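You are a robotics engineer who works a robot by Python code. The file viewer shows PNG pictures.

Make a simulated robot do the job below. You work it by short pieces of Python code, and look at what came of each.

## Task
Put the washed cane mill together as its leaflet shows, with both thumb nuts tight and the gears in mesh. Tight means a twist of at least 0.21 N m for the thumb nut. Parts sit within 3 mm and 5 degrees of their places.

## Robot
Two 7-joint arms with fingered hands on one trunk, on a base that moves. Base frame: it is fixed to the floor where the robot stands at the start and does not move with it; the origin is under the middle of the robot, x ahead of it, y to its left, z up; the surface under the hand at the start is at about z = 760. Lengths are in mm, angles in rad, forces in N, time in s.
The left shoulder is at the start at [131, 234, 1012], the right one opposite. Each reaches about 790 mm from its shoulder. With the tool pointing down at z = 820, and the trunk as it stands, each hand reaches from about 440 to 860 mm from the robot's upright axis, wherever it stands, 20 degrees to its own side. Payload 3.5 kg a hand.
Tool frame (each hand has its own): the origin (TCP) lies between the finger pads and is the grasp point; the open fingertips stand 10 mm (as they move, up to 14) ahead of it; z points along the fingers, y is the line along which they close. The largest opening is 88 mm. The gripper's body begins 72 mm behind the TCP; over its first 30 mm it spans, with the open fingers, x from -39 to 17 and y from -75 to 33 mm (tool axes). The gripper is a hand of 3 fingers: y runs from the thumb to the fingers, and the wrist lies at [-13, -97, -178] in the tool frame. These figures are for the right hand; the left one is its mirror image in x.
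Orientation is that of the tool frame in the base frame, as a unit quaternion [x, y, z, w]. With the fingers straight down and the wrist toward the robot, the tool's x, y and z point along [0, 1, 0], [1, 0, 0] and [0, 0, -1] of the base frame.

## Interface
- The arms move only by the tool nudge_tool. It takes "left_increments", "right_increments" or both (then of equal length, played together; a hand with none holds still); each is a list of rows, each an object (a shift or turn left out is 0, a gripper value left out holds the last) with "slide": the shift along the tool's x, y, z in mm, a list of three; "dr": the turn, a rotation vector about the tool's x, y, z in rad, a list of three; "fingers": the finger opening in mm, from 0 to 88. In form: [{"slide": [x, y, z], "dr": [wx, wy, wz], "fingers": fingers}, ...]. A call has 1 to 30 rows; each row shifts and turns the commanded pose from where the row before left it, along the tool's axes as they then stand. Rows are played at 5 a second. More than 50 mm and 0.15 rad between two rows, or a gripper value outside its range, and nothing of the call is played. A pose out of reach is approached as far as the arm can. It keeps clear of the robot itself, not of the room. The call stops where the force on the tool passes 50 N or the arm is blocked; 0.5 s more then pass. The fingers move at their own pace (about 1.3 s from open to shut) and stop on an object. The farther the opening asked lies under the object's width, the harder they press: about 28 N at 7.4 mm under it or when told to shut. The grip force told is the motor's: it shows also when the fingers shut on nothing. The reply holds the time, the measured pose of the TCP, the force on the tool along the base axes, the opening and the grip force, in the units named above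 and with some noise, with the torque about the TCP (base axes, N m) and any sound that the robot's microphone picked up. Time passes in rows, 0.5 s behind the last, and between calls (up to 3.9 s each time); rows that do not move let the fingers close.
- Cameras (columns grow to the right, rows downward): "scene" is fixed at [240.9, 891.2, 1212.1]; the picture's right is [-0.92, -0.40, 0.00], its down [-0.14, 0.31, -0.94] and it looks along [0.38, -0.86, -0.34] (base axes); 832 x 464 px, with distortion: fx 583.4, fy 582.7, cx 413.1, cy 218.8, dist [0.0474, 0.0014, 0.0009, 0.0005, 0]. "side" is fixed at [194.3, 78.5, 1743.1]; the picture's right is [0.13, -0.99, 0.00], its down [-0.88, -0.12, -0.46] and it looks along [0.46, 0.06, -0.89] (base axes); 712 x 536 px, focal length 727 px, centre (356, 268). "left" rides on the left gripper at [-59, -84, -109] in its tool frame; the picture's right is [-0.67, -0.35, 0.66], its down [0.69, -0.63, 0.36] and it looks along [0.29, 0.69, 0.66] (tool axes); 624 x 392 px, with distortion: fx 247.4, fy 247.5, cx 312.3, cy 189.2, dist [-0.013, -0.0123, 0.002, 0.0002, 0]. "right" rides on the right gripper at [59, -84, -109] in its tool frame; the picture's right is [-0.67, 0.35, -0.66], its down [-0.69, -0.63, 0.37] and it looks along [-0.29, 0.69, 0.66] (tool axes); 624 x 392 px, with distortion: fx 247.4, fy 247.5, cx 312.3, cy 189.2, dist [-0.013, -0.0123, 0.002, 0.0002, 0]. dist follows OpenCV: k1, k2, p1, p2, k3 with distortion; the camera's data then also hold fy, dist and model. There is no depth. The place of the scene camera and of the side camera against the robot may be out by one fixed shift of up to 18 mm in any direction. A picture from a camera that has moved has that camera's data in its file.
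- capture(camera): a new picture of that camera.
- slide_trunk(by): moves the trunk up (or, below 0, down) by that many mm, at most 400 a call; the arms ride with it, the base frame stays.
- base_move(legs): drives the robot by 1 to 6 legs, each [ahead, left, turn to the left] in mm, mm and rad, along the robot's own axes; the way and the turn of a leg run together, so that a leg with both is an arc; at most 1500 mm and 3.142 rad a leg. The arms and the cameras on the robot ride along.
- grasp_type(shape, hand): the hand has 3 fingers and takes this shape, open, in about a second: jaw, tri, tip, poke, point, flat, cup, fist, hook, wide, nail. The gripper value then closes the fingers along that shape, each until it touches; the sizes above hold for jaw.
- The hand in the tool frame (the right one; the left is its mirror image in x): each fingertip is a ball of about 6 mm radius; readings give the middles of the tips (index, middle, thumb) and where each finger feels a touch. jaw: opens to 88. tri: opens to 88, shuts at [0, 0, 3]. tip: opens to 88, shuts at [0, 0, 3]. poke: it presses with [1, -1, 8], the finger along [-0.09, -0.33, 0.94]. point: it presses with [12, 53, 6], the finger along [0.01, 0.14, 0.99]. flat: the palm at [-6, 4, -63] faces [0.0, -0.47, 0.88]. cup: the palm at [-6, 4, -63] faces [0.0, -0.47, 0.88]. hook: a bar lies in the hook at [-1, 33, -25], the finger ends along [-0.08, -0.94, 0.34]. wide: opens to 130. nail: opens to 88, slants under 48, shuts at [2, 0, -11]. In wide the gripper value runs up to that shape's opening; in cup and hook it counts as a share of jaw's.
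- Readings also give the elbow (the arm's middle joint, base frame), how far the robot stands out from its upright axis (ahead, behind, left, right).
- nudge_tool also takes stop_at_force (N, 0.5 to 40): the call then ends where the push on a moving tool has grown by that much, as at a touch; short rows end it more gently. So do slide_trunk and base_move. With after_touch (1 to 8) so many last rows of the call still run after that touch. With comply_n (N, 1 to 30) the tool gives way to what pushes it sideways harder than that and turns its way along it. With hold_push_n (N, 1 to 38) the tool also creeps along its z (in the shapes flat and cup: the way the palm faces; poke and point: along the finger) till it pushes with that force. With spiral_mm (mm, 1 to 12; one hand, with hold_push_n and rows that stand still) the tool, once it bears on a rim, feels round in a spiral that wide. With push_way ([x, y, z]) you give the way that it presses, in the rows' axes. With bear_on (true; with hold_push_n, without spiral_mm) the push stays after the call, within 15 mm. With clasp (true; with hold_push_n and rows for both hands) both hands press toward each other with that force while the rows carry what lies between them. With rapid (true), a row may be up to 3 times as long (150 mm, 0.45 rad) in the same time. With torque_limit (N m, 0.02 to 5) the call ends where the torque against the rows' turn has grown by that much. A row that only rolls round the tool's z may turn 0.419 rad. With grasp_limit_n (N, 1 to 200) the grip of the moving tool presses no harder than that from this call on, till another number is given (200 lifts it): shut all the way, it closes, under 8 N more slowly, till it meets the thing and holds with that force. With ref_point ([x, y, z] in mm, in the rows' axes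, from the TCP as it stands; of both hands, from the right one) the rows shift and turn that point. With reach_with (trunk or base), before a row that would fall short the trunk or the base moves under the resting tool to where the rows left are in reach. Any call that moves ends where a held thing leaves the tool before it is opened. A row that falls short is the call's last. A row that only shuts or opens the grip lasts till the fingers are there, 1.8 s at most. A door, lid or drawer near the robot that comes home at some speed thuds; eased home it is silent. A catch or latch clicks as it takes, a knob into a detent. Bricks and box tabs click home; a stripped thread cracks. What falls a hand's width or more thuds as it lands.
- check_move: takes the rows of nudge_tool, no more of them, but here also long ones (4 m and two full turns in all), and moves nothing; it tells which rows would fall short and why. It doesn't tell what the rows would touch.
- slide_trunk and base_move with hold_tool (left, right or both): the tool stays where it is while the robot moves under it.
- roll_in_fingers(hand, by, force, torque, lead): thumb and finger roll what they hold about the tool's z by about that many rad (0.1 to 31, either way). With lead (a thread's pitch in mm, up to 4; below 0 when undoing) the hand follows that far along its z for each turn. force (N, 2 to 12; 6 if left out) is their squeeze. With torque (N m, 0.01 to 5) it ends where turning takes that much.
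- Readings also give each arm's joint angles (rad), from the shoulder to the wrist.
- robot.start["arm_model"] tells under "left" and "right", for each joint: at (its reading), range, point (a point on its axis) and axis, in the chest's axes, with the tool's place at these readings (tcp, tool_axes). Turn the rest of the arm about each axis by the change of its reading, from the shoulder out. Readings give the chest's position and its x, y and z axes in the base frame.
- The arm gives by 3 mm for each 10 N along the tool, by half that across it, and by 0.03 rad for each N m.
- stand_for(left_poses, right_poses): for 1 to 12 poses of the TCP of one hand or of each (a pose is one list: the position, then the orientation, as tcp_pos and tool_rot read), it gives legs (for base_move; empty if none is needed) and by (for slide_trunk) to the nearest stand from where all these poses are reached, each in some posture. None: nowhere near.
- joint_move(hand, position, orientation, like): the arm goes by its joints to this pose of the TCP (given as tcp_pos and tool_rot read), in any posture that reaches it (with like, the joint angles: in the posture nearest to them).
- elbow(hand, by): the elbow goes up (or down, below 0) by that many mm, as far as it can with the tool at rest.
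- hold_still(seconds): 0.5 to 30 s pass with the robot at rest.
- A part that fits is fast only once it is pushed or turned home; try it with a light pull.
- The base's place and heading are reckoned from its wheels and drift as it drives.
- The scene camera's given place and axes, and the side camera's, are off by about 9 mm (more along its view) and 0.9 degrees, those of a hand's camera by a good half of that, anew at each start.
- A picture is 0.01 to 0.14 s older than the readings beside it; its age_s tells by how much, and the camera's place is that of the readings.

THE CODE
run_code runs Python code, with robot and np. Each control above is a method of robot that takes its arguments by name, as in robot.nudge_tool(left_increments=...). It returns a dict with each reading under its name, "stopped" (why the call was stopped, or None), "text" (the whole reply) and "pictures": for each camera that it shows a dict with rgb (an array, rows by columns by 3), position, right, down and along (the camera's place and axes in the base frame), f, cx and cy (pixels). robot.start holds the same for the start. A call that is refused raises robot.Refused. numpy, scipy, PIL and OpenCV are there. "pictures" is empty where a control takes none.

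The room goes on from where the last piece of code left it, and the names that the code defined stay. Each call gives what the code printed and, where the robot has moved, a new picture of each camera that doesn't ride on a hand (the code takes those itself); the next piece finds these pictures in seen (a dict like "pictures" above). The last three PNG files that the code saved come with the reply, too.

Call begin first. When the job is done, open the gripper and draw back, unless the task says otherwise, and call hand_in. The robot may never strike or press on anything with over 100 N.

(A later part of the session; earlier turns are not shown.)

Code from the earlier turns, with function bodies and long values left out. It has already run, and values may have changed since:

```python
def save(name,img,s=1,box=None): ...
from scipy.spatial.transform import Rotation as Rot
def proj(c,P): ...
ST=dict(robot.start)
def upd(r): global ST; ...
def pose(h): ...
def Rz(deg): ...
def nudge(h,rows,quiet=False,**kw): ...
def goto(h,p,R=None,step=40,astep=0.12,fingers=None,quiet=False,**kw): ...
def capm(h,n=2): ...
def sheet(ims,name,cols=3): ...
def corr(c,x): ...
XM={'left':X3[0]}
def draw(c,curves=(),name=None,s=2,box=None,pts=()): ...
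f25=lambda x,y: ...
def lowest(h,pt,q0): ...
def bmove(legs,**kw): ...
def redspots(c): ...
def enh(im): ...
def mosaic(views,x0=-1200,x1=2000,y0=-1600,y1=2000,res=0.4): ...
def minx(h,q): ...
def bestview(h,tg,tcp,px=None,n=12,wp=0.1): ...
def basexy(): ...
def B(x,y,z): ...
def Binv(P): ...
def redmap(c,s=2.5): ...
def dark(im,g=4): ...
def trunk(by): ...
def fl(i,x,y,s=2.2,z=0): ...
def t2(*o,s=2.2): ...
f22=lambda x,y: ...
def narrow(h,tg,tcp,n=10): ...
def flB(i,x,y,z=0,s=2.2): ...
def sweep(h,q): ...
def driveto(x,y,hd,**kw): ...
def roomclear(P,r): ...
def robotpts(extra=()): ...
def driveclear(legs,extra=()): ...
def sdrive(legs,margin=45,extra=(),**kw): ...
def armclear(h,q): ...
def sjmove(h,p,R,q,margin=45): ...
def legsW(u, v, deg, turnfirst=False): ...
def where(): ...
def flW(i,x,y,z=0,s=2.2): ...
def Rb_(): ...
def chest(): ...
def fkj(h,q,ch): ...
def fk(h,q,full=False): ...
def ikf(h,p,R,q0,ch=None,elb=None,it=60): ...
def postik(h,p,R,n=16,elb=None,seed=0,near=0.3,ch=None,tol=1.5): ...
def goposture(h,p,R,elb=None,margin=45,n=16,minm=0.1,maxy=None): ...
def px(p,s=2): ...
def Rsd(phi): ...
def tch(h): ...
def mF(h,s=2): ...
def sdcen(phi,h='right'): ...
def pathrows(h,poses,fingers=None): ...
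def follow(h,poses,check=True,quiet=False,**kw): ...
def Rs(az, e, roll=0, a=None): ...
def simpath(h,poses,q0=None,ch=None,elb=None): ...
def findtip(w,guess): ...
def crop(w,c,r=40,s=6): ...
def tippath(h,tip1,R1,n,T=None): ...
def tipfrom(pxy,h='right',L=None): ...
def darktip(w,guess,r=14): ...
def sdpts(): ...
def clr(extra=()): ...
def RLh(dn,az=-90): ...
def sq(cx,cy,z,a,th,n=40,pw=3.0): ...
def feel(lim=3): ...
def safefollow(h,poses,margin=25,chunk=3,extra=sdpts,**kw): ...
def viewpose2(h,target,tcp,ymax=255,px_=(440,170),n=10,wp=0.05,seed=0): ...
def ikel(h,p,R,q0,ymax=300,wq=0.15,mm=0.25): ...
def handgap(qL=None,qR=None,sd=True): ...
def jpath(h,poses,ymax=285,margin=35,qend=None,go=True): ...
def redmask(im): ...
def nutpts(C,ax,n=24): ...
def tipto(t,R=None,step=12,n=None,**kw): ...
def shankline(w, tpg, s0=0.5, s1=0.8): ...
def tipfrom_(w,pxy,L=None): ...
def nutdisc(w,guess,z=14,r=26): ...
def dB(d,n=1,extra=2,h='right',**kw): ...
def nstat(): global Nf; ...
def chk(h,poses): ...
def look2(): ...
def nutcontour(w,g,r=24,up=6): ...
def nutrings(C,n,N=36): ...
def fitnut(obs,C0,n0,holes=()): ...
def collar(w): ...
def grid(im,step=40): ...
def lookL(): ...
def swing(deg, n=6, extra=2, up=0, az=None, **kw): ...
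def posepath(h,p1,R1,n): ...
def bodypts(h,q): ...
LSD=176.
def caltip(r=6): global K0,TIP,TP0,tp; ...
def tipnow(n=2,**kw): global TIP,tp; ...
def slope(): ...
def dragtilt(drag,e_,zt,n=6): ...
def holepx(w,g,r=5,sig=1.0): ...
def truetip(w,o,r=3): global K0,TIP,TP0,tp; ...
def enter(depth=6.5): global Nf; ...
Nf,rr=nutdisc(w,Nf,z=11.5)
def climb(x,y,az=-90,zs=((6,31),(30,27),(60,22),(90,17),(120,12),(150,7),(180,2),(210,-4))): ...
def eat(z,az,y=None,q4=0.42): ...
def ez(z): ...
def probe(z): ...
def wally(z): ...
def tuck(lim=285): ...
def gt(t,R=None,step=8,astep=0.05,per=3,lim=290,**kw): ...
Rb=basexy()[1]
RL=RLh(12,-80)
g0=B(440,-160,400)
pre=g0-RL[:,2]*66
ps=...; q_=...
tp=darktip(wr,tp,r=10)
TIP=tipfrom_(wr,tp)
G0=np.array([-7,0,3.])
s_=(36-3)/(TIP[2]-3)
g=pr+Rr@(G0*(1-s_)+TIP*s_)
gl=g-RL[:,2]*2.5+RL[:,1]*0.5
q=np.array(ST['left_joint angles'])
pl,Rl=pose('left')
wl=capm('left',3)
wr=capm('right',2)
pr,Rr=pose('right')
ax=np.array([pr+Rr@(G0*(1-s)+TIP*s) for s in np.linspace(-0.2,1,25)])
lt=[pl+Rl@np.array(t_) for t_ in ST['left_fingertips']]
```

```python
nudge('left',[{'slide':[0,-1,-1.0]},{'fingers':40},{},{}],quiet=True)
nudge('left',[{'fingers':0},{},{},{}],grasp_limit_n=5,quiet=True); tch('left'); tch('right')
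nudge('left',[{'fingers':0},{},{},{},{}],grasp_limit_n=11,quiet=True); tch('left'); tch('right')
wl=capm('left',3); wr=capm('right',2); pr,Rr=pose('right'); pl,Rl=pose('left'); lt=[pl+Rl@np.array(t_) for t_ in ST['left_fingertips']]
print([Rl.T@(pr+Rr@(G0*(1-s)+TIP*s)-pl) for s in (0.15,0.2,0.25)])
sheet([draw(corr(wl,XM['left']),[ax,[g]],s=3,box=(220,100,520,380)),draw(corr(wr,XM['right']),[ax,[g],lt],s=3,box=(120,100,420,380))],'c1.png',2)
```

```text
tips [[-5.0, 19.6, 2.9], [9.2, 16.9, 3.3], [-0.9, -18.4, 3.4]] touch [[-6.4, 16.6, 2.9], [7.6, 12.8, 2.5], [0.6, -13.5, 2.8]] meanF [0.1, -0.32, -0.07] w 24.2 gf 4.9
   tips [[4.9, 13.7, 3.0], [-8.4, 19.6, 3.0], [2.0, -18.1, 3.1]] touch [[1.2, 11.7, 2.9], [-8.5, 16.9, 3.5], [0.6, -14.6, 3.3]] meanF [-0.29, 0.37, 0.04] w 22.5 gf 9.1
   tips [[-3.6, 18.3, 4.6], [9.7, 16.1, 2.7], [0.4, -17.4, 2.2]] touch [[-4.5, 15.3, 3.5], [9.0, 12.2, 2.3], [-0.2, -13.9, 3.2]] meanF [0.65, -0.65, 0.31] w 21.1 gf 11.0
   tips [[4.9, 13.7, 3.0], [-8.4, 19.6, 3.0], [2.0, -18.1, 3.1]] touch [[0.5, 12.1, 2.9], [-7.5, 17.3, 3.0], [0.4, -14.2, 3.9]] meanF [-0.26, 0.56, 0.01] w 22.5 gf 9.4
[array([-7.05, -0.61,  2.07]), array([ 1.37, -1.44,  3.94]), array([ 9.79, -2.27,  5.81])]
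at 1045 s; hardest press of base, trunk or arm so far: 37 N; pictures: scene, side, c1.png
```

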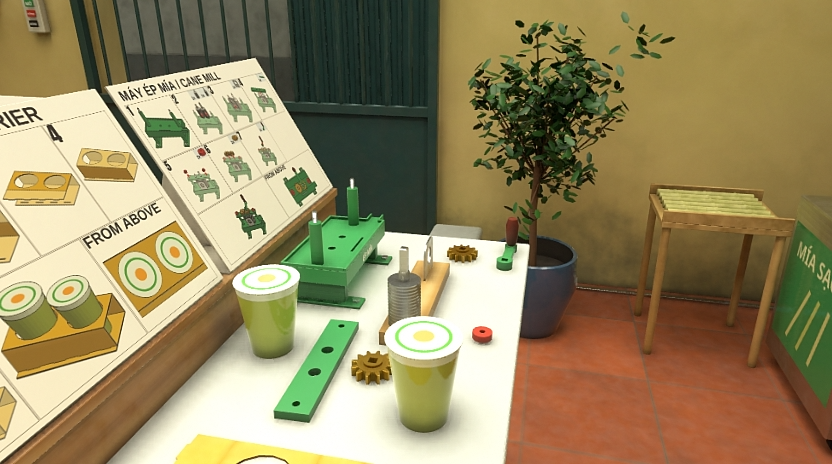

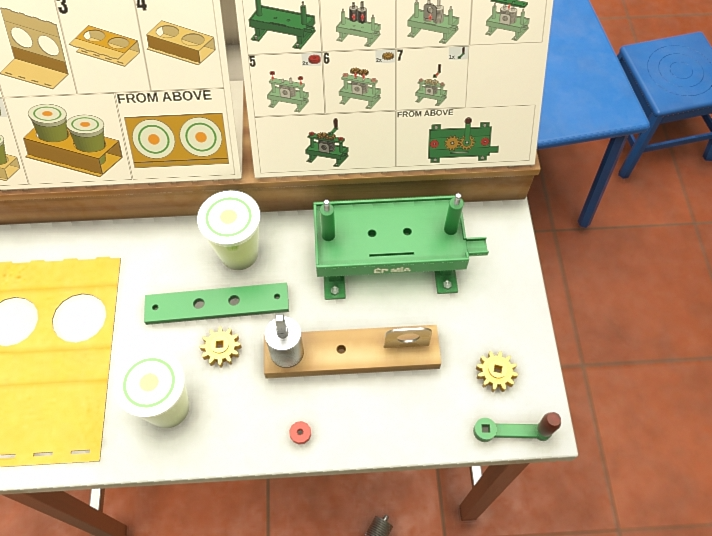

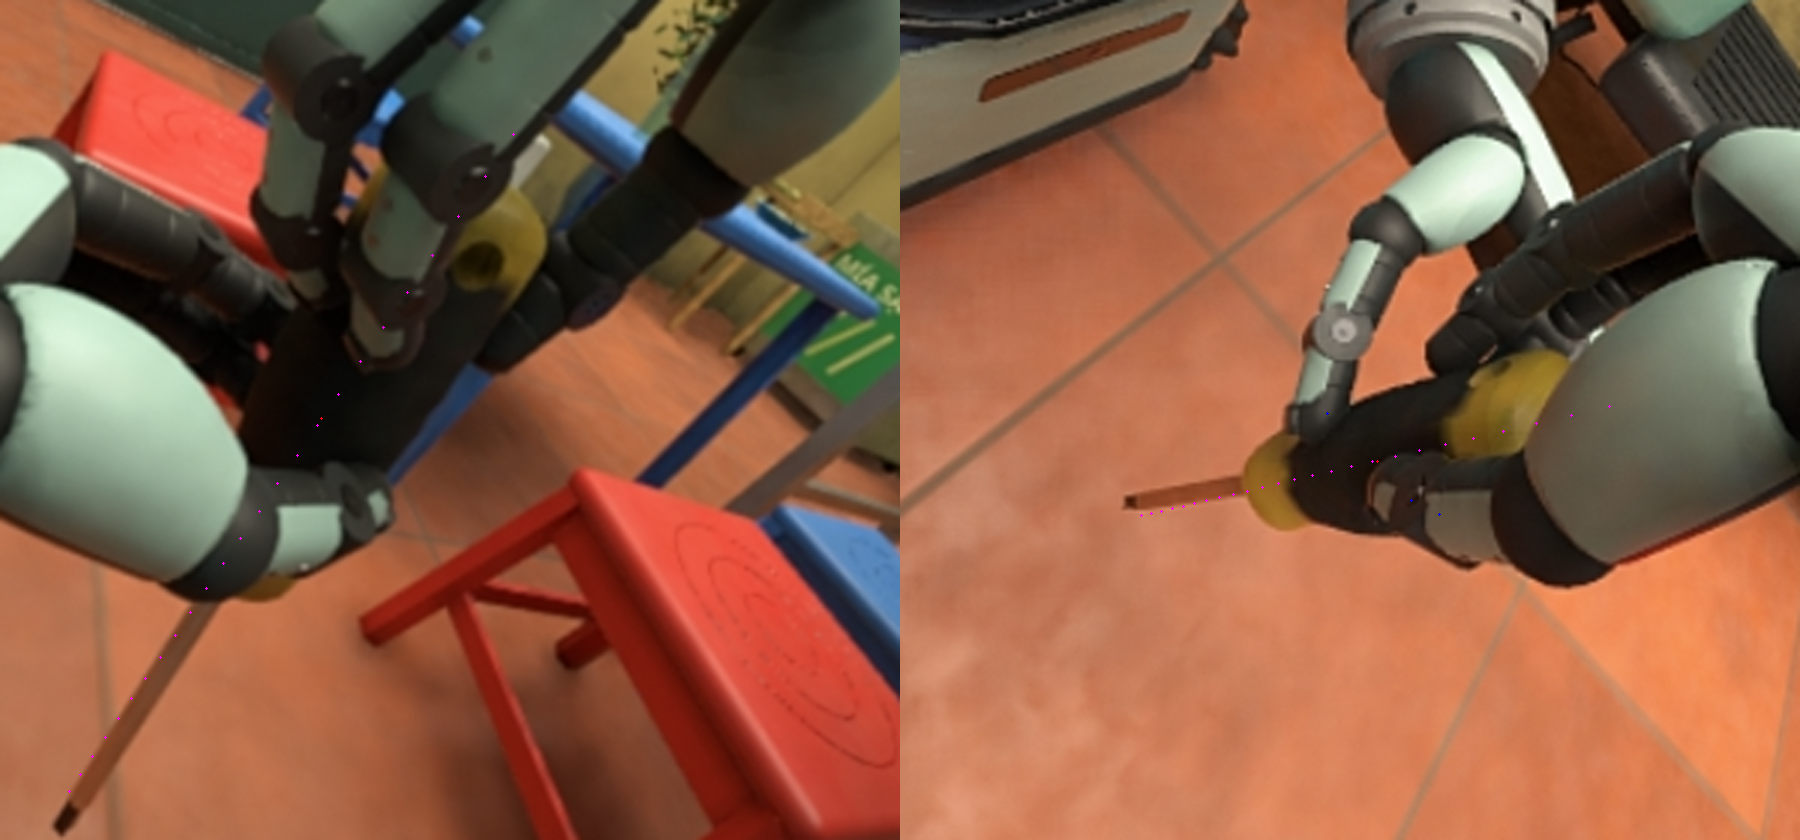

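```python
nudge('right',[{'fingers':32},{},{},{'fingers':44},{}],quiet=True); tch('left')
wr=capm('right',3); tp=darktip(wr,(197,267),r=8); TIP=tipfrom_(wr,tp); print(TIP)
pr,Rr=pose('right'); aW=Rr@(TIP-G0)/np.linalg.norm(TIP-G0); ades=np.array([0,-0.05,1]); ades/=np.linalg.norm(ades)
Q=Rot.align_vectors([aW],[Rr@ades])[0].as_matrix(); Rn=Q@Rr; gW=pr+Rr@G0; pn=gW-Rn@np.array([0.0,0,3])
follow('right',posepath('right',pn,Rn,3),stop_at_force=3); print(Binv(ST['right_elbow']))
feel(4); print(Binv(ST['right_elbow']))
wr=capm('right',2); save('c1.png',wr['rgb'],3,box=(120,100,420,380))
```

```text
tips [[-4.1, 17.9, 4.0], [9.7, 16.1, 2.7], [0.4, -17.4, 2.2]] touch [[-4.9, 15.7, 3.9], [8.6, 11.5, 3.2], [-0.2, -14.3, 3.2]] meanF [0.08, -0.07, -0.05] w 20.7 gf 11.1
[ 11.21   7.96 175.39]
right t=1049.5 p [2170.9  587.8  435.1] yaw/pitch/roll [19.95 -3.47  7.05] F [-0.8  0.3 -0.4] T [-0.01  0.   -0.02] w 41.5 gf 0.1  
[ 212.56 -306.27  568.8 ]
   tips [[5.4, 21.5, 3.9], [-8.7, 20.3, 4.3], [-0.4, -21.7, 2.2]] touch [[3.6, 16.9, 3.1], [-7.5, 14.9, 3.3], [-0.9, -15.7, 2.4]] meanF [-0.21, 0.21, -0.04] w 28.4 gf 3.2
   circle [ 0.1  0.2 21.9] leftF [0.32, -0.02, 0.13]
[ 212.56 -306.27  568.8 ]
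at 1051 s; hardest press of base, trunk or arm so far: 37 N; pictures: scene, side, c1.png
```

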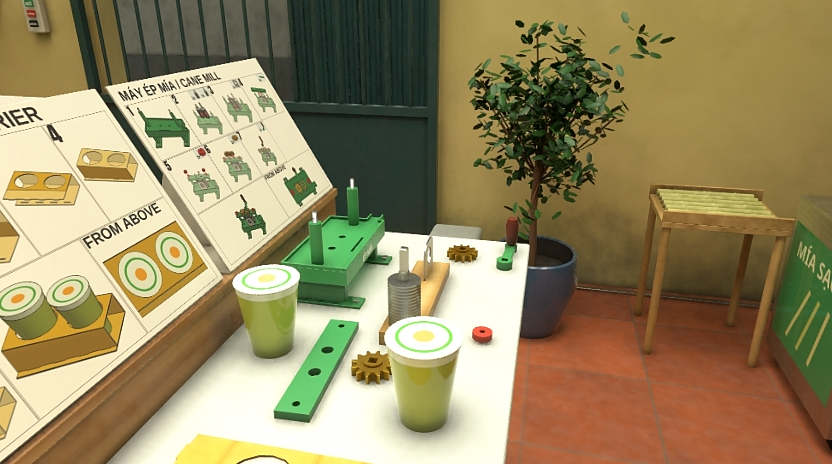

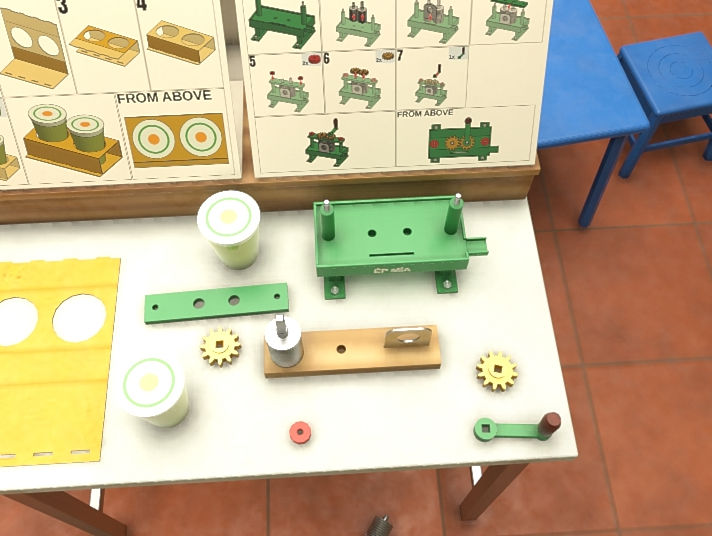

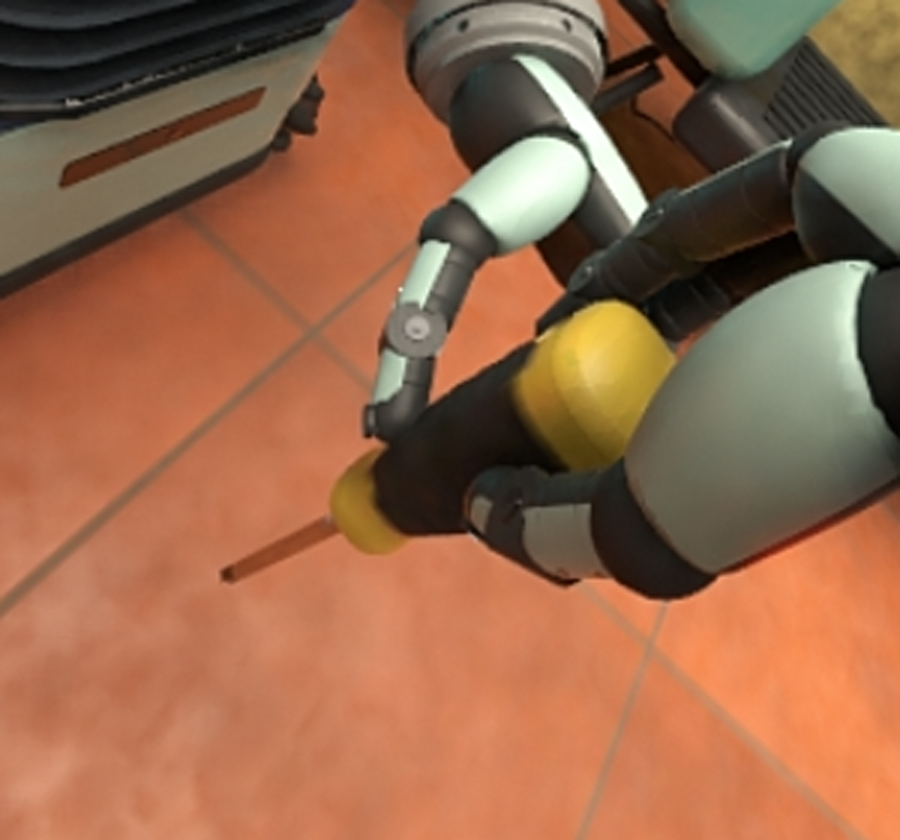

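```python
nudge('right',[{'fingers':34},{},{}],quiet=True)
nudge('right',[{'fingers':19},{},{},{},{},{},{}],grasp_limit_n=17,quiet=True); tch('right'); print(sdcen(0),ST['left_mean force'])
ok=ST['right_finger_force']>9 and abs(ST['right_fingertips'][0][1]-ST['right_fingertips'][1][1])<1.8
print(ok)
if ok:
    nudge('left',[{'fingers':30},{},{}],quiet=True); tch('right')
    nudge('left',[{'fingers':60},{},{},{'slide':[0,0,-15]},{'slide':[0,0,-20]}],quiet=True); print(Binv(ST['left_elbow']),ST['stands out']); tch('right')
wr=capm('right',3); wl=capm('left',3); tp=darktip(wr,(195,291),r=10); TIP=tipfrom_(wr,tp); print(TIP)
pr,Rr=pose('right')
sheet([crop(wr,tp,40,6),crop(wl,proj(corr(wl,XM['left']),pr+Rr@TIP)[0],40,6)],'c1.png',2)
```

```text
tips [[5.1, 19.0, 2.6], [-8.7, 18.1, 3.3], [-0.3, -20.4, 4.1]] touch [[3.9, 16.1, 2.8], [-8.1, 15.2, 3.5], [-1.3, -15.5, 3.0]] meanF [-0.54, -0.05, 0.13] w 24.2 gf 17.3
[-0.6 -0.3 20.1] [0.67, -0.11, -0.05]
True
   tips [[5.1, 19.0, 2.6], [-8.7, 18.1, 3.3], [0.8, -19.8, 2.0]] touch [[3.3, 16.5, 3.2], [-7.4, 15.2, 3.0], [-1.1, -16.1, 2.8]] meanF [-0.42, 0.12, 0.17] w 24.2 gf 16.8
[197.74 254.25 560.5 ] [558.0, 259.0, 327.0, 367.0]
   tips [[5.1, 19.0, 2.6], [-9.1, 18.6, 2.4], [-0.9, -20.3, 1.0]] touch [[4.5, 15.8, 3.2], [-8.3, 15.2, 2.9], [-2.2, -16.4, 2.6]] meanF [-0.42, 0.12, 0.17] w 24.1 gf 17.0
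[ -1.81  -9.82 175.72]
at 1058 s; hardest press of base, trunk or arm so far: 37 N; pictures: scene, side, c1.png
```

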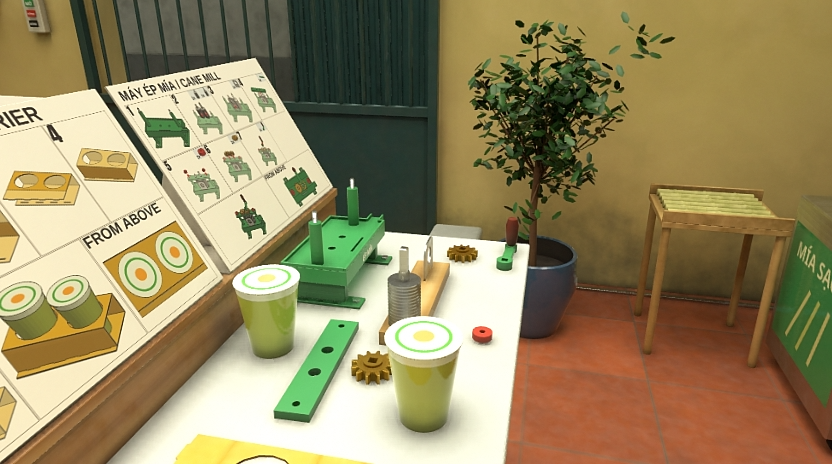

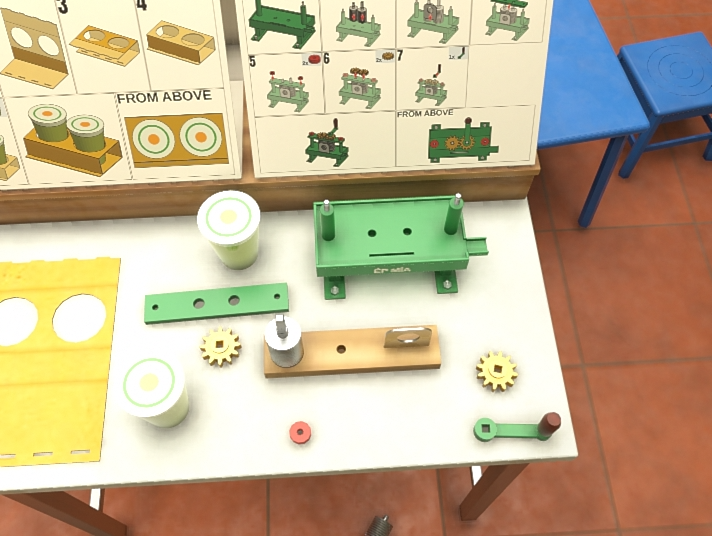

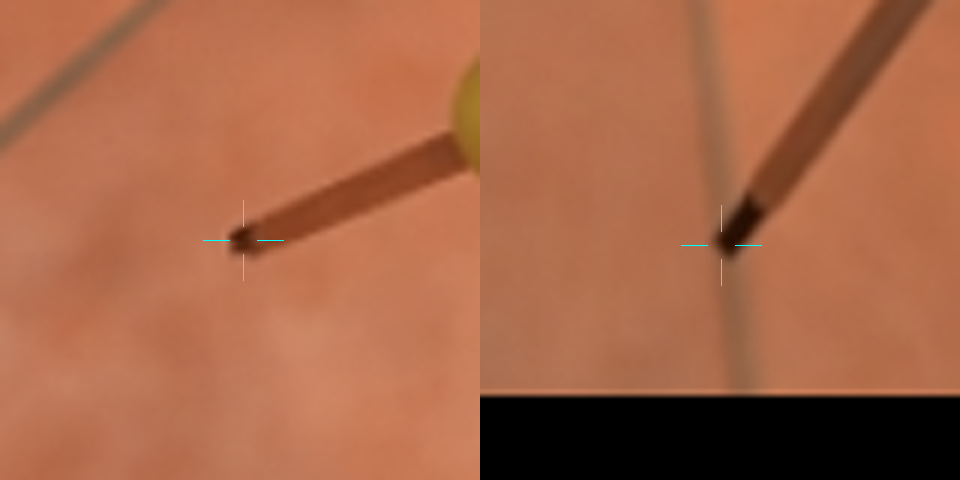

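```python
ims_=[];lims=[]
pr,Rr=pose('right'); follow('right',[(pr+Rb@[0,-25,0],Rr),(pr+Rb@[0,-55,0],Rr)],quiet=True); print(Binv(ST['right_elbow']))
AZ=-45; hd=Rb@Rz(AZ)@np.array([1,0,0.])
q_=jpath('right',tippath('right',B(455,-408,36),Rs(AZ,58,0),3),ymax=262,qend=[0.5,0.08,0.3,1.05,0.4,-1.2,-2.1])
qv=np.array([1.26,0.108,-0.84,0.56,1.805,-0.984,0.061]); pv,Rv=fk('left',qv); Rv=Rz(-14)@Rv; pv=pv+Rb@[-12,-8,8]
try: q2=jpath('left',posepath('left',pv,Rv,3),ymax=258,margin=20,qend=qv)
except robot.Refused as e: print(e)
w=caltip(r=12); print(TIP); tch('right'); ims_.append(crop(w,tp,30,7)); wl=lookL(); sheet(ims_+lims,'c.png',2); save('b.png',wl['rgb'],2)
```

```text
[ 208.75 -342.39  581.3 ]
  wp 0 [ 0.55  0.1   0.35  1.62  1.48 -2.5  -1.05] 0.0 [ 197. -262.  561.] 38 bench gap 43
  wp 1 [ 0.48  0.09  0.33  1.43  0.95 -1.98 -1.72] 0.0 [ 176. -262.  560.] 92 benchlegFR gap 100
  wp 2 [ 0.49  0.09  0.4   1.07  0.53 -1.37 -2.29] 0.0 [ 180. -262.  560.] 52 benchlegFR gap 114
right t 1063.2 B [ 389. -343.  187.] elbow [ 176. -272.  563.] q [0.475, 0.12, 0.333, 1.084, 0.576, -1.37, -2.246] w 22.9 gf 14.4
  wp 0 [ 0.66  0.2  -0.73  1.31  1.47 -0.29  0.1 ] 0.0 [229. 258. 565.] 40 scooter gap 152
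  wp 1 [ 0.98  0.24 -0.8   1.06  1.66 -0.74  0.16] 0.0 [323. 245. 598.] 40 scooter gap 165
  wp 2 [ 1.44 -0.03 -1.05  0.2   2.2  -1.14 -0.24] 3.3 [394. 125. 679.] 53 scooter gap 178
REJECT
[  1.66  -6.67 175.85]
   tips [[5.8, 18.7, 4.1], [-10.0, 19.0, 2.6], [0.8, -18.3, 1.9]] touch [[5.1, 15.9, 3.2], [-9.9, 15.0, 3.2], [0.2, -14.9, 1.6]] meanF [-0.42, 0.12, 0.17] w 22.9 gf 14.4
at 1063 s; hardest press of base, trunk or arm so far: 37 N; pictures: scene, side, c.png, b.png
```

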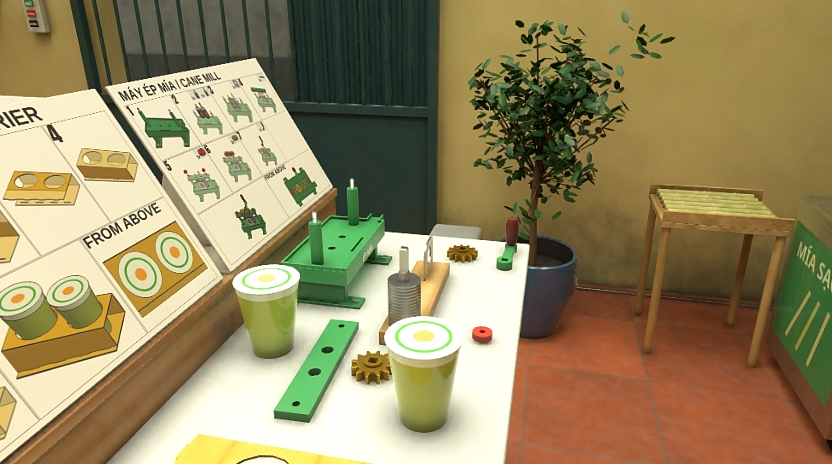

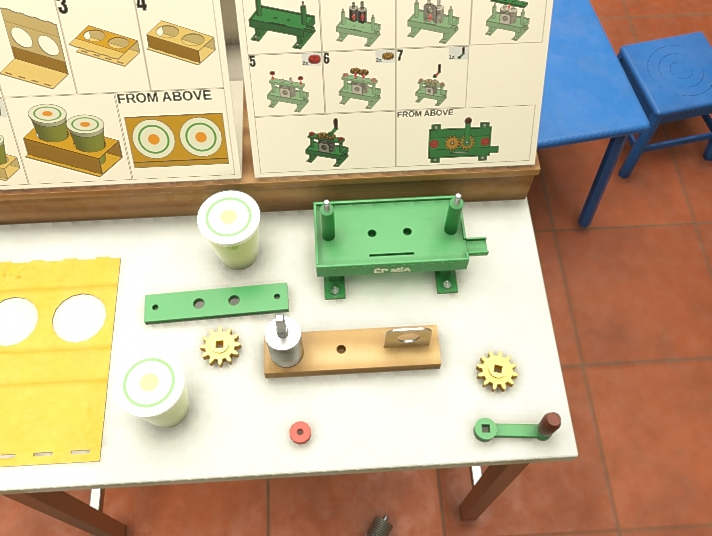

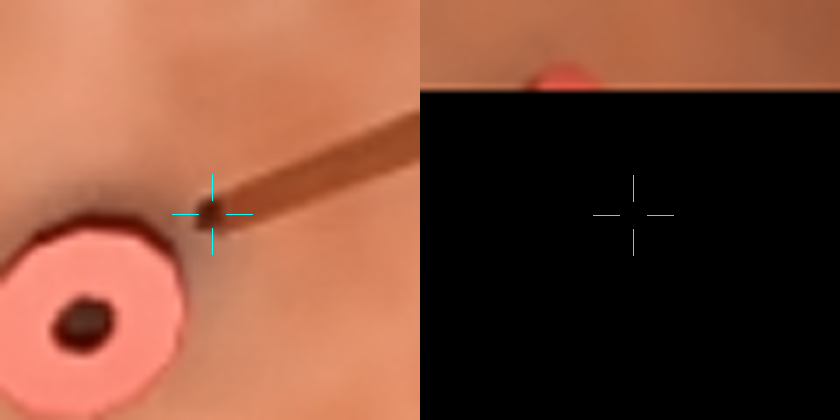

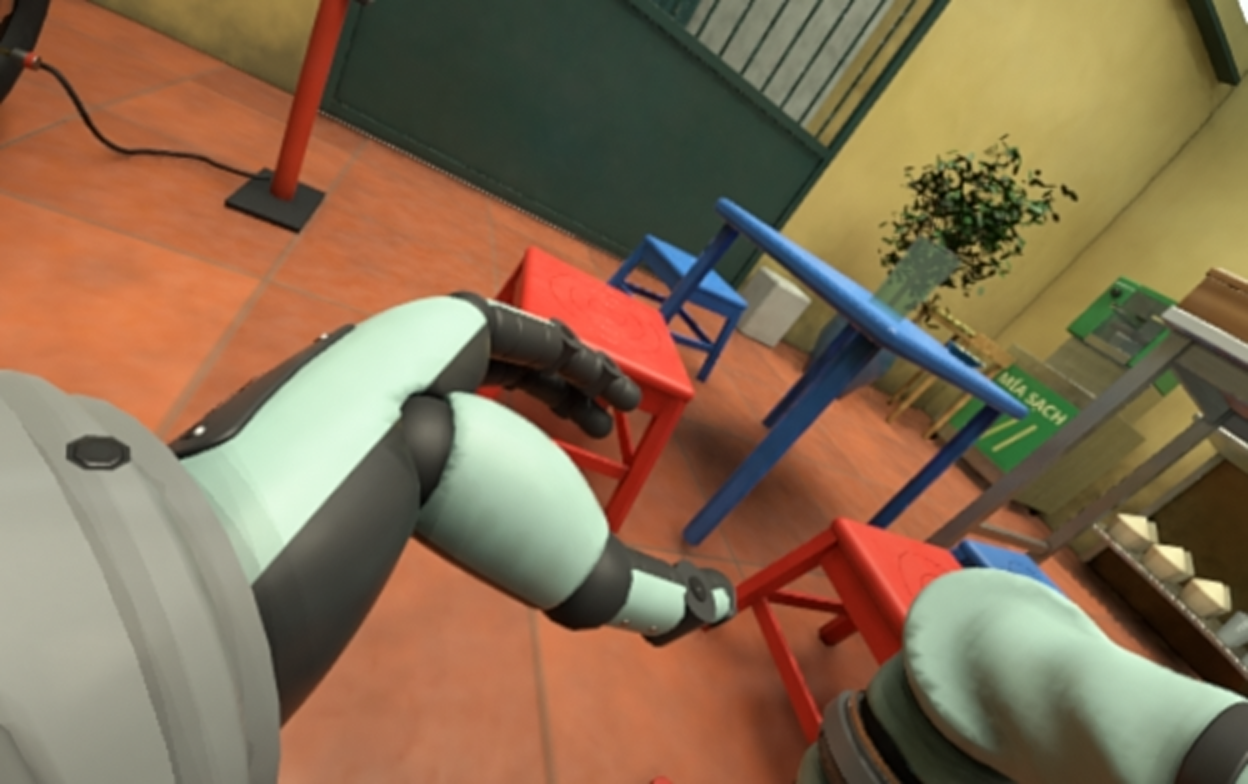

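```python
ims_=[];lims=[]
pv,Rv=fk('left',qv)
try: q2=jpath('left',posepath('left',pv,Rv,3),ymax=258,margin=20,qend=qv)
except robot.Refused as e: print(e)
def enter(depth=6.0):
    global Nf
    w=caltip(r=9); Nf,rr=nutdisc(w,Nf,z=11.5); gt(Nf+[0,0,6],step=10)
    for k in range(2):
        w,t=tipnow(); Nf,rr=nutdisc(w,Nf,z=11.5); er=Rb.T@(Nf+[0,0,3.5]-hd*1.5-t); print(er.round(1),rr)
        if np.linalg.norm(er)<1.0: break
        dB(er,n=1,extra=1)
    look2(); dB(Rb.T@(hd*2.5)+[0,0,-depth-2],n=3,extra=2,stop_at_force=2); tuck(); return look2()
w,t=enter(); lookL(); sheet(ims_+lims,'c.png',2)
```

```text
wp 0 [ 0.64  0.2  -0.74  1.32  1.29 -0.2   0.27] 0.0 [223. 258. 564.] 40 scooter gap 152
  wp 1 [ 0.92  0.25 -0.78  1.12  1.49 -0.61  0.31] 0.0 [306. 253. 590.] 40 scooter gap 179
  wp 2 [ 1.26  0.11 -0.84  0.56  1.8  -0.98  0.06] 0.0 [381. 182. 643.] 44 scooter gap 199
left t 1067.4 B [525. -92. 344.] elbow [382. 191. 643.] q [1.258, 0.138, -0.901, 0.618, 1.826, -0.96, 0.096] w 58.5 gf 0.0
    tuck [ 204. -290.  569.] -> [ 204. -290.  569.] tool moved [0.1 0.1 0.1]
    tuck [ 204. -290.  569.] -> [ 204. -290.  569.] tool moved [0. 0. 0.]
    tuck [ 204. -290.  569.] -> [ 204. -290.  569.] tool moved [ 0.  -0.1  0. ]
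tip [ 473.6 -429.1   17.3] elbow [ 213. -289.  568.] worst 290 w/gf 23.3 15.5 t 1070.6
[-2.   0.3 -2.2] 14.1
[0.9 1.4 0.1] 14.2
   tip [ 471.4 -426.6   14.9] e 60.2 TIP [  0.9  -3.4 176. ] F [-0.42, 0.12, 0.17] fing [18.6, 18.8, -18.5] 15.9
    tuck [ 230. -295.  572.] -> [ 233. -276.  568.] tool moved [-0.2  0.  -0.3]
   tip [ 474.4 -429.8    7.3] e 59.2 TIP [ -0.1  -6.5 175.9] F [0.42, -0.01, -0.5] fing [18.6, 18.8, -18.5] 15.6
at 1074 s; hardest press of base, trunk or arm so far: 37 N; pictures: scene, side, c.png
```

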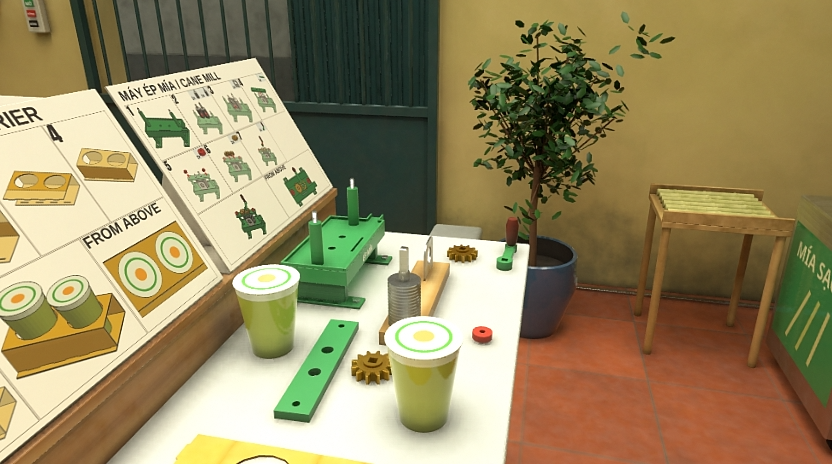

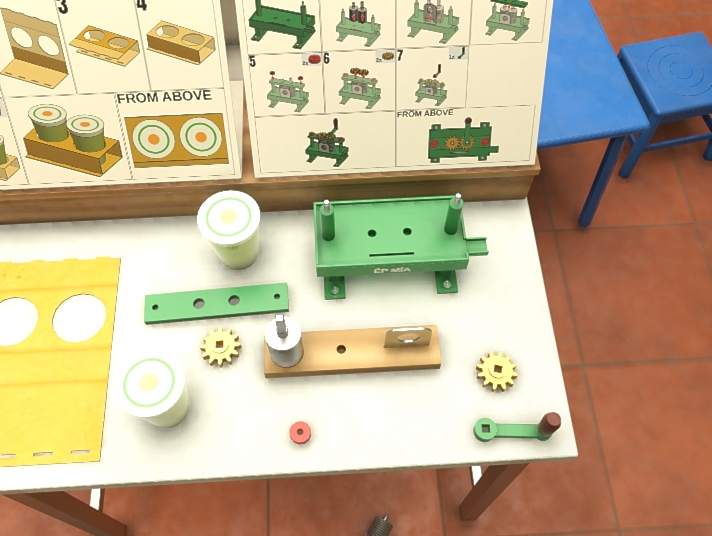

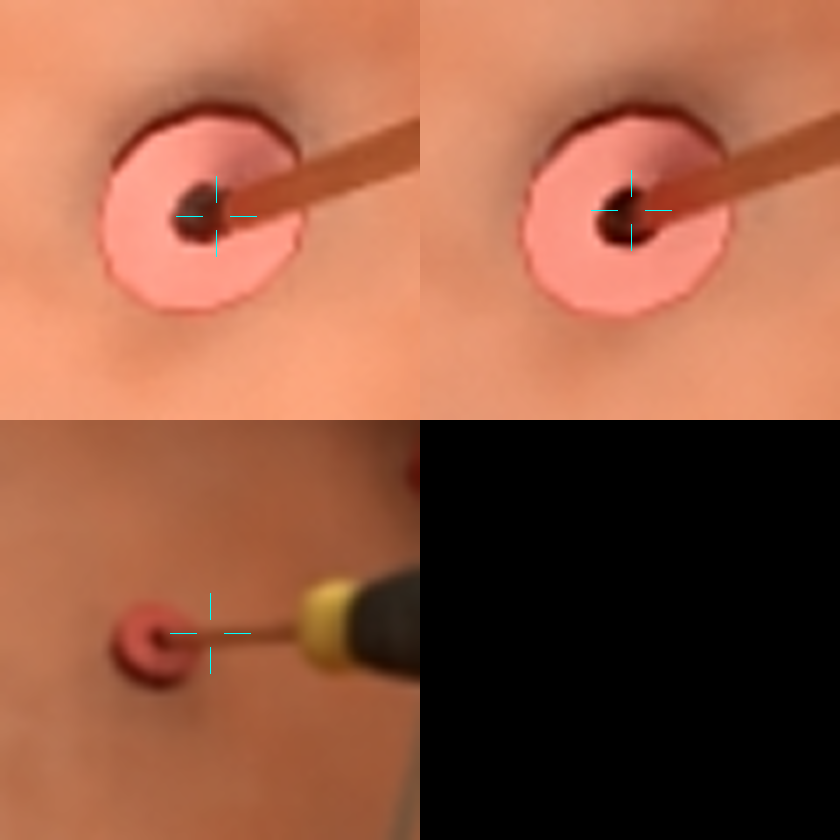

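```python
ims_=[];lims=[]
def tuck(lim=300):
    for k in range(2):
        e_=Binv(ST['right_elbow'])
        if -e_[1]<=lim: break
        p0=pose('right')[0]; upd(robot.elbow(hand='right',by=-float(np.clip(e_[2]-552,15,60)))); e2=Binv(ST['right_elbow']); print('    tuck',e_.round(0),'->',e2.round(0),'tool moved',(pose('right')[0]-p0).round(1))
        if abs(e2[1]-e_[1])<3: break
for tg,e_ in [((456,-412,6),58),((414,-370,6),57),((375,-331,6),58)]:
    ok=gt(B(*tg),Rs(AZ,e_,0),step=7,per=4,lim=300,stop_at_force=3); look2()
    if not ok: break
lookL(); sheet(ims_+lims,'c.png',2); save('a.png',capm('right',1)['rgb'],2)
```

```text
tip [ 455.8 -411.4    6.6] elbow [ 201. -264.  563.] worst 264 w/gf 23.3 16.1 t 1075.5
   tip [ 454.8 -410.7    5.8] e 58.5 TIP [  0.1  -5.  175.9] F [0.42, -0.01, -0.5] fing [18.6, 18.8, -18.5] 16.1
tip [ 414.  -372.3    7.8] elbow [ 143. -277.  563.] worst 277 w/gf 23.4 17.2 t 1079.5
   tip [ 416.3 -369.6    7.6] e 56.7 TIP [ -3.4  -4.6 175.9] F [0.42, -0.01, -0.5] fing [19.0, 18.8, -19.4] 17.2
tip [ 376.  -331.4    7.5] elbow [ 117. -289.  571.] worst 289 w/gf 23.5 16.3 t 1083.2
   tip [ 378.4 -332.7    9.1] e 56.9 TIP [ -4.2  -7.7 175.8] F [0.42, -0.01, -0.5] fing [19.0, 18.8, -18.8] 16.3
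at 1083 s; hardest press of base, trunk or arm so far: 37 N; pictures: scene, side, c.png, a.png
```

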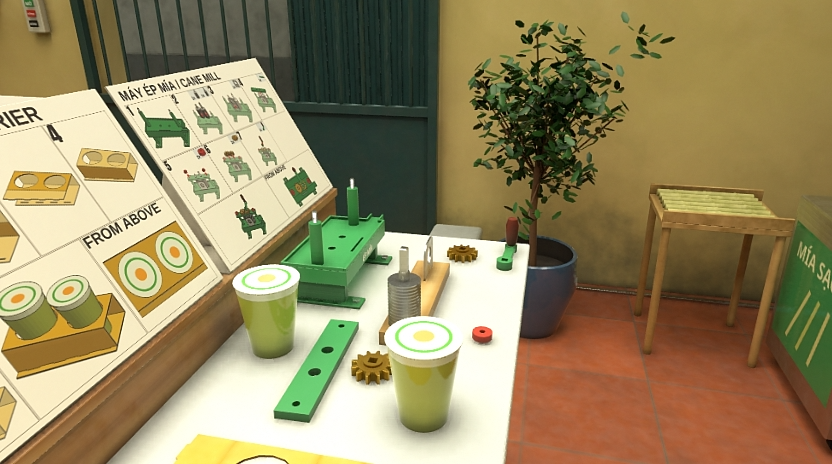

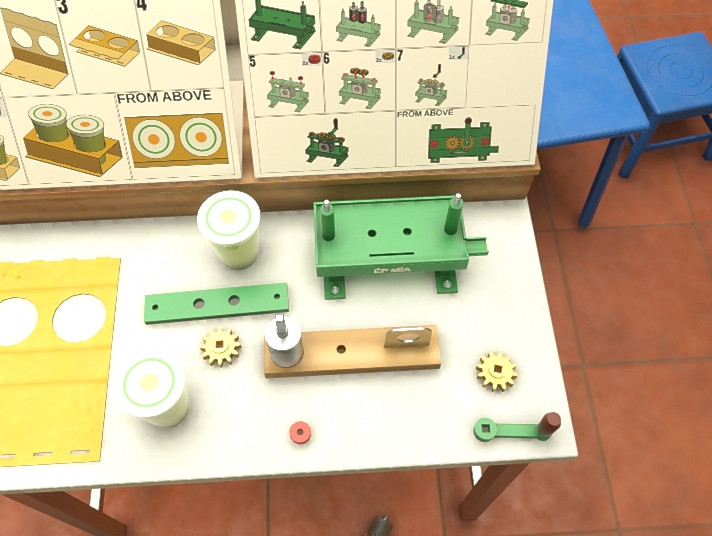

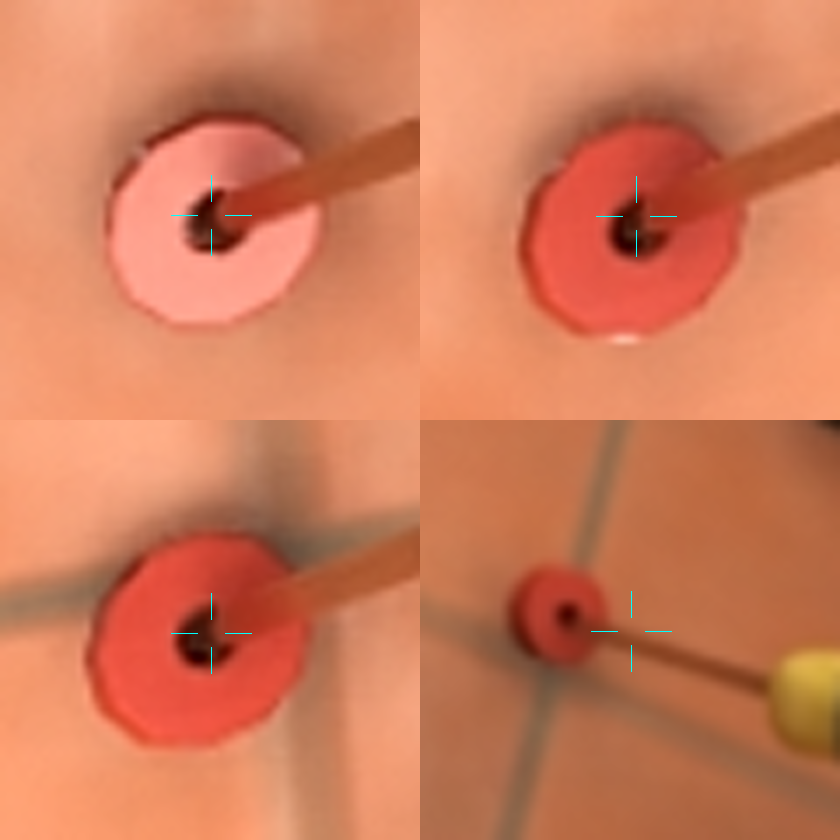

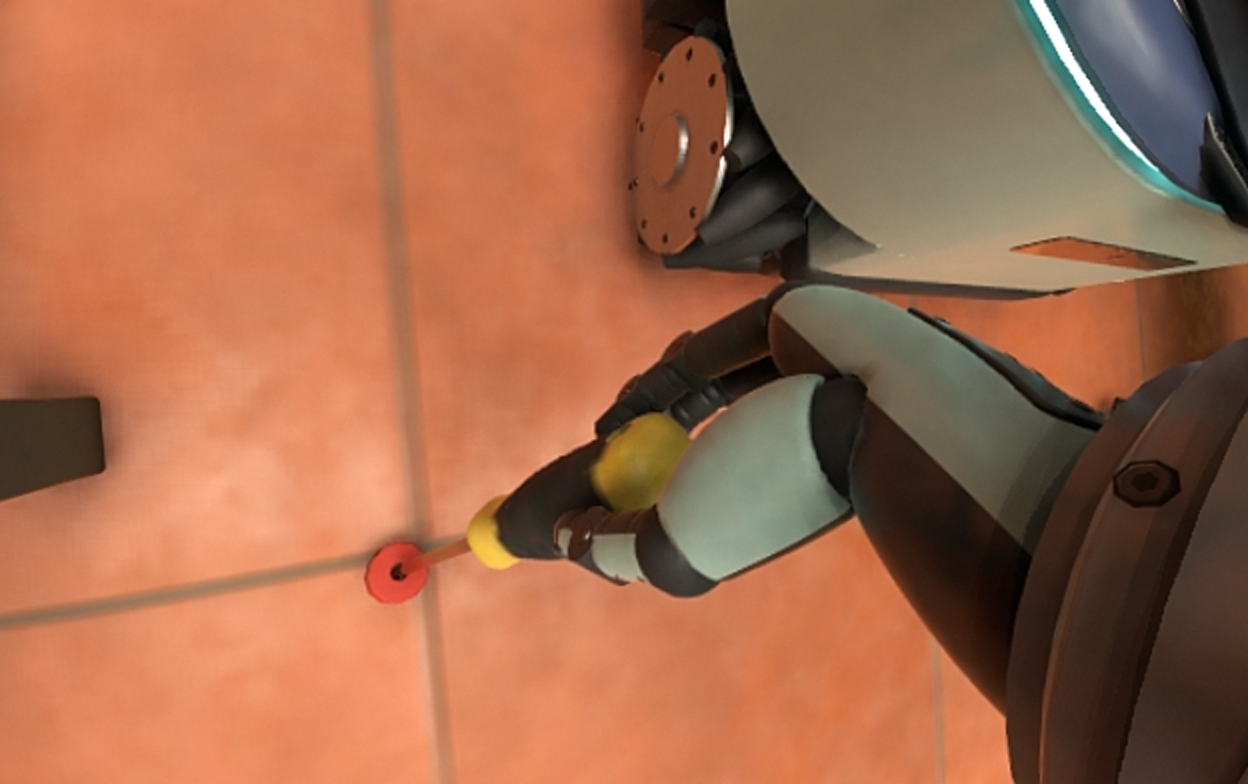

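```python
ims_=[];lims=[]
def pred(t,R):
    q,er,el=ikel('right',np.array(t)-R@TIP,R,np.array(ST['right_joint angles']),ymax=300); c=min((round(roomclear(P,r)[0]),roomclear(P,r)[1]) for P,r in bodypts('right',q)); return er,el,c,round(handgap(qR=q))
for tg,az,e_ in [((377,-333,7),-90,62),((377,-334,6.5),-128,63),((340,-381,6.5),-128,61),((305,-426,6.5),-128,55),((297,-436,6.5),-84,50)]:
    print(tg,az,e_,pred(B(*tg),Rs(az,e_,0)))
for tg,az,e_ in [((377,-333,7),-90,62),((376,-334,6.5),-128,63)]:
    ok=gt(B(*tg),Rs(az,e_,0),step=7,astep=0.11,per=3,lim=300); look2()
    if not ok: break
AZ=-128; hd=Rb@Rz(AZ)@np.array([1,0,0.])
if ok:
    ok=gt(B(364,-350,6.5),Rs(AZ,63,0),step=5,per=4,lim=300,stop_at_force=2); nudge('right',[{},{}],quiet=True); look2()
lookL(); sheet(ims_+lims,'c.png',2); save('a.png',capm('right',1)['rgb'],2)
```

```text
(377, -333, 7) -90 62 (0.0, array([ 184., -260.,  560.]), (106, 'bench'), 141)
(377, -334, 6.5) -128 63 (0.0, array([ 227., -261.,  565.]), (104, 'bench'), 135)
(340, -381, 6.5) -128 61 (0.0, array([ 202., -282.,  564.]), (88, 'benchlegFR'), 184)
(305, -426, 6.5) -128 55 (0.0, array([ 204., -295.,  566.]), (70, 'benchlegFR'), 211)
(297, -436, 6.5) -84 50 (0.0, array([ 120., -281.,  566.]), (88, 'bench'), 232)
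tip [ 377.5 -332.9    6.1] elbow [ 181. -285.  563.] worst 291 w/gf 23.6 15.5 t 1086.3
   tip [ 376.4 -329.1    4.2] e 63.5 TIP [ -3.1  -3.4 176. ] F [0.42, -0.01, -0.5] fing [19.0, 18.4, -19.0] 15.5
tip [ 377.3 -334.2    6.8] elbow [ 224. -283.  569.] worst 286 w/gf 23.7 15.5 t 1089.1
   tip [ 376.2 -336.     7.9] e 62.1 TIP [ -3.3  -5.8 175.9] F [0.42, -0.01, -0.5] fing [19.0, 18.4, -19.0] 15.5
STOP stopped in row 3 (right hand): the force on the tool changed by as much as was asked; the commanded pose now lies on the row's line, as far along as the tool got
   tip [ 372.2 -338.8    6.1] e 63.1 TIP [ -2.2  -4.  175.9] F [-0.15, 0.49, -1.09] fing [19.0, 18.4, -19.0] 16.1
at 1091 s; hardest press of base, trunk or arm so far: 37 N; pictures: scene, side, c.png, a.png
```

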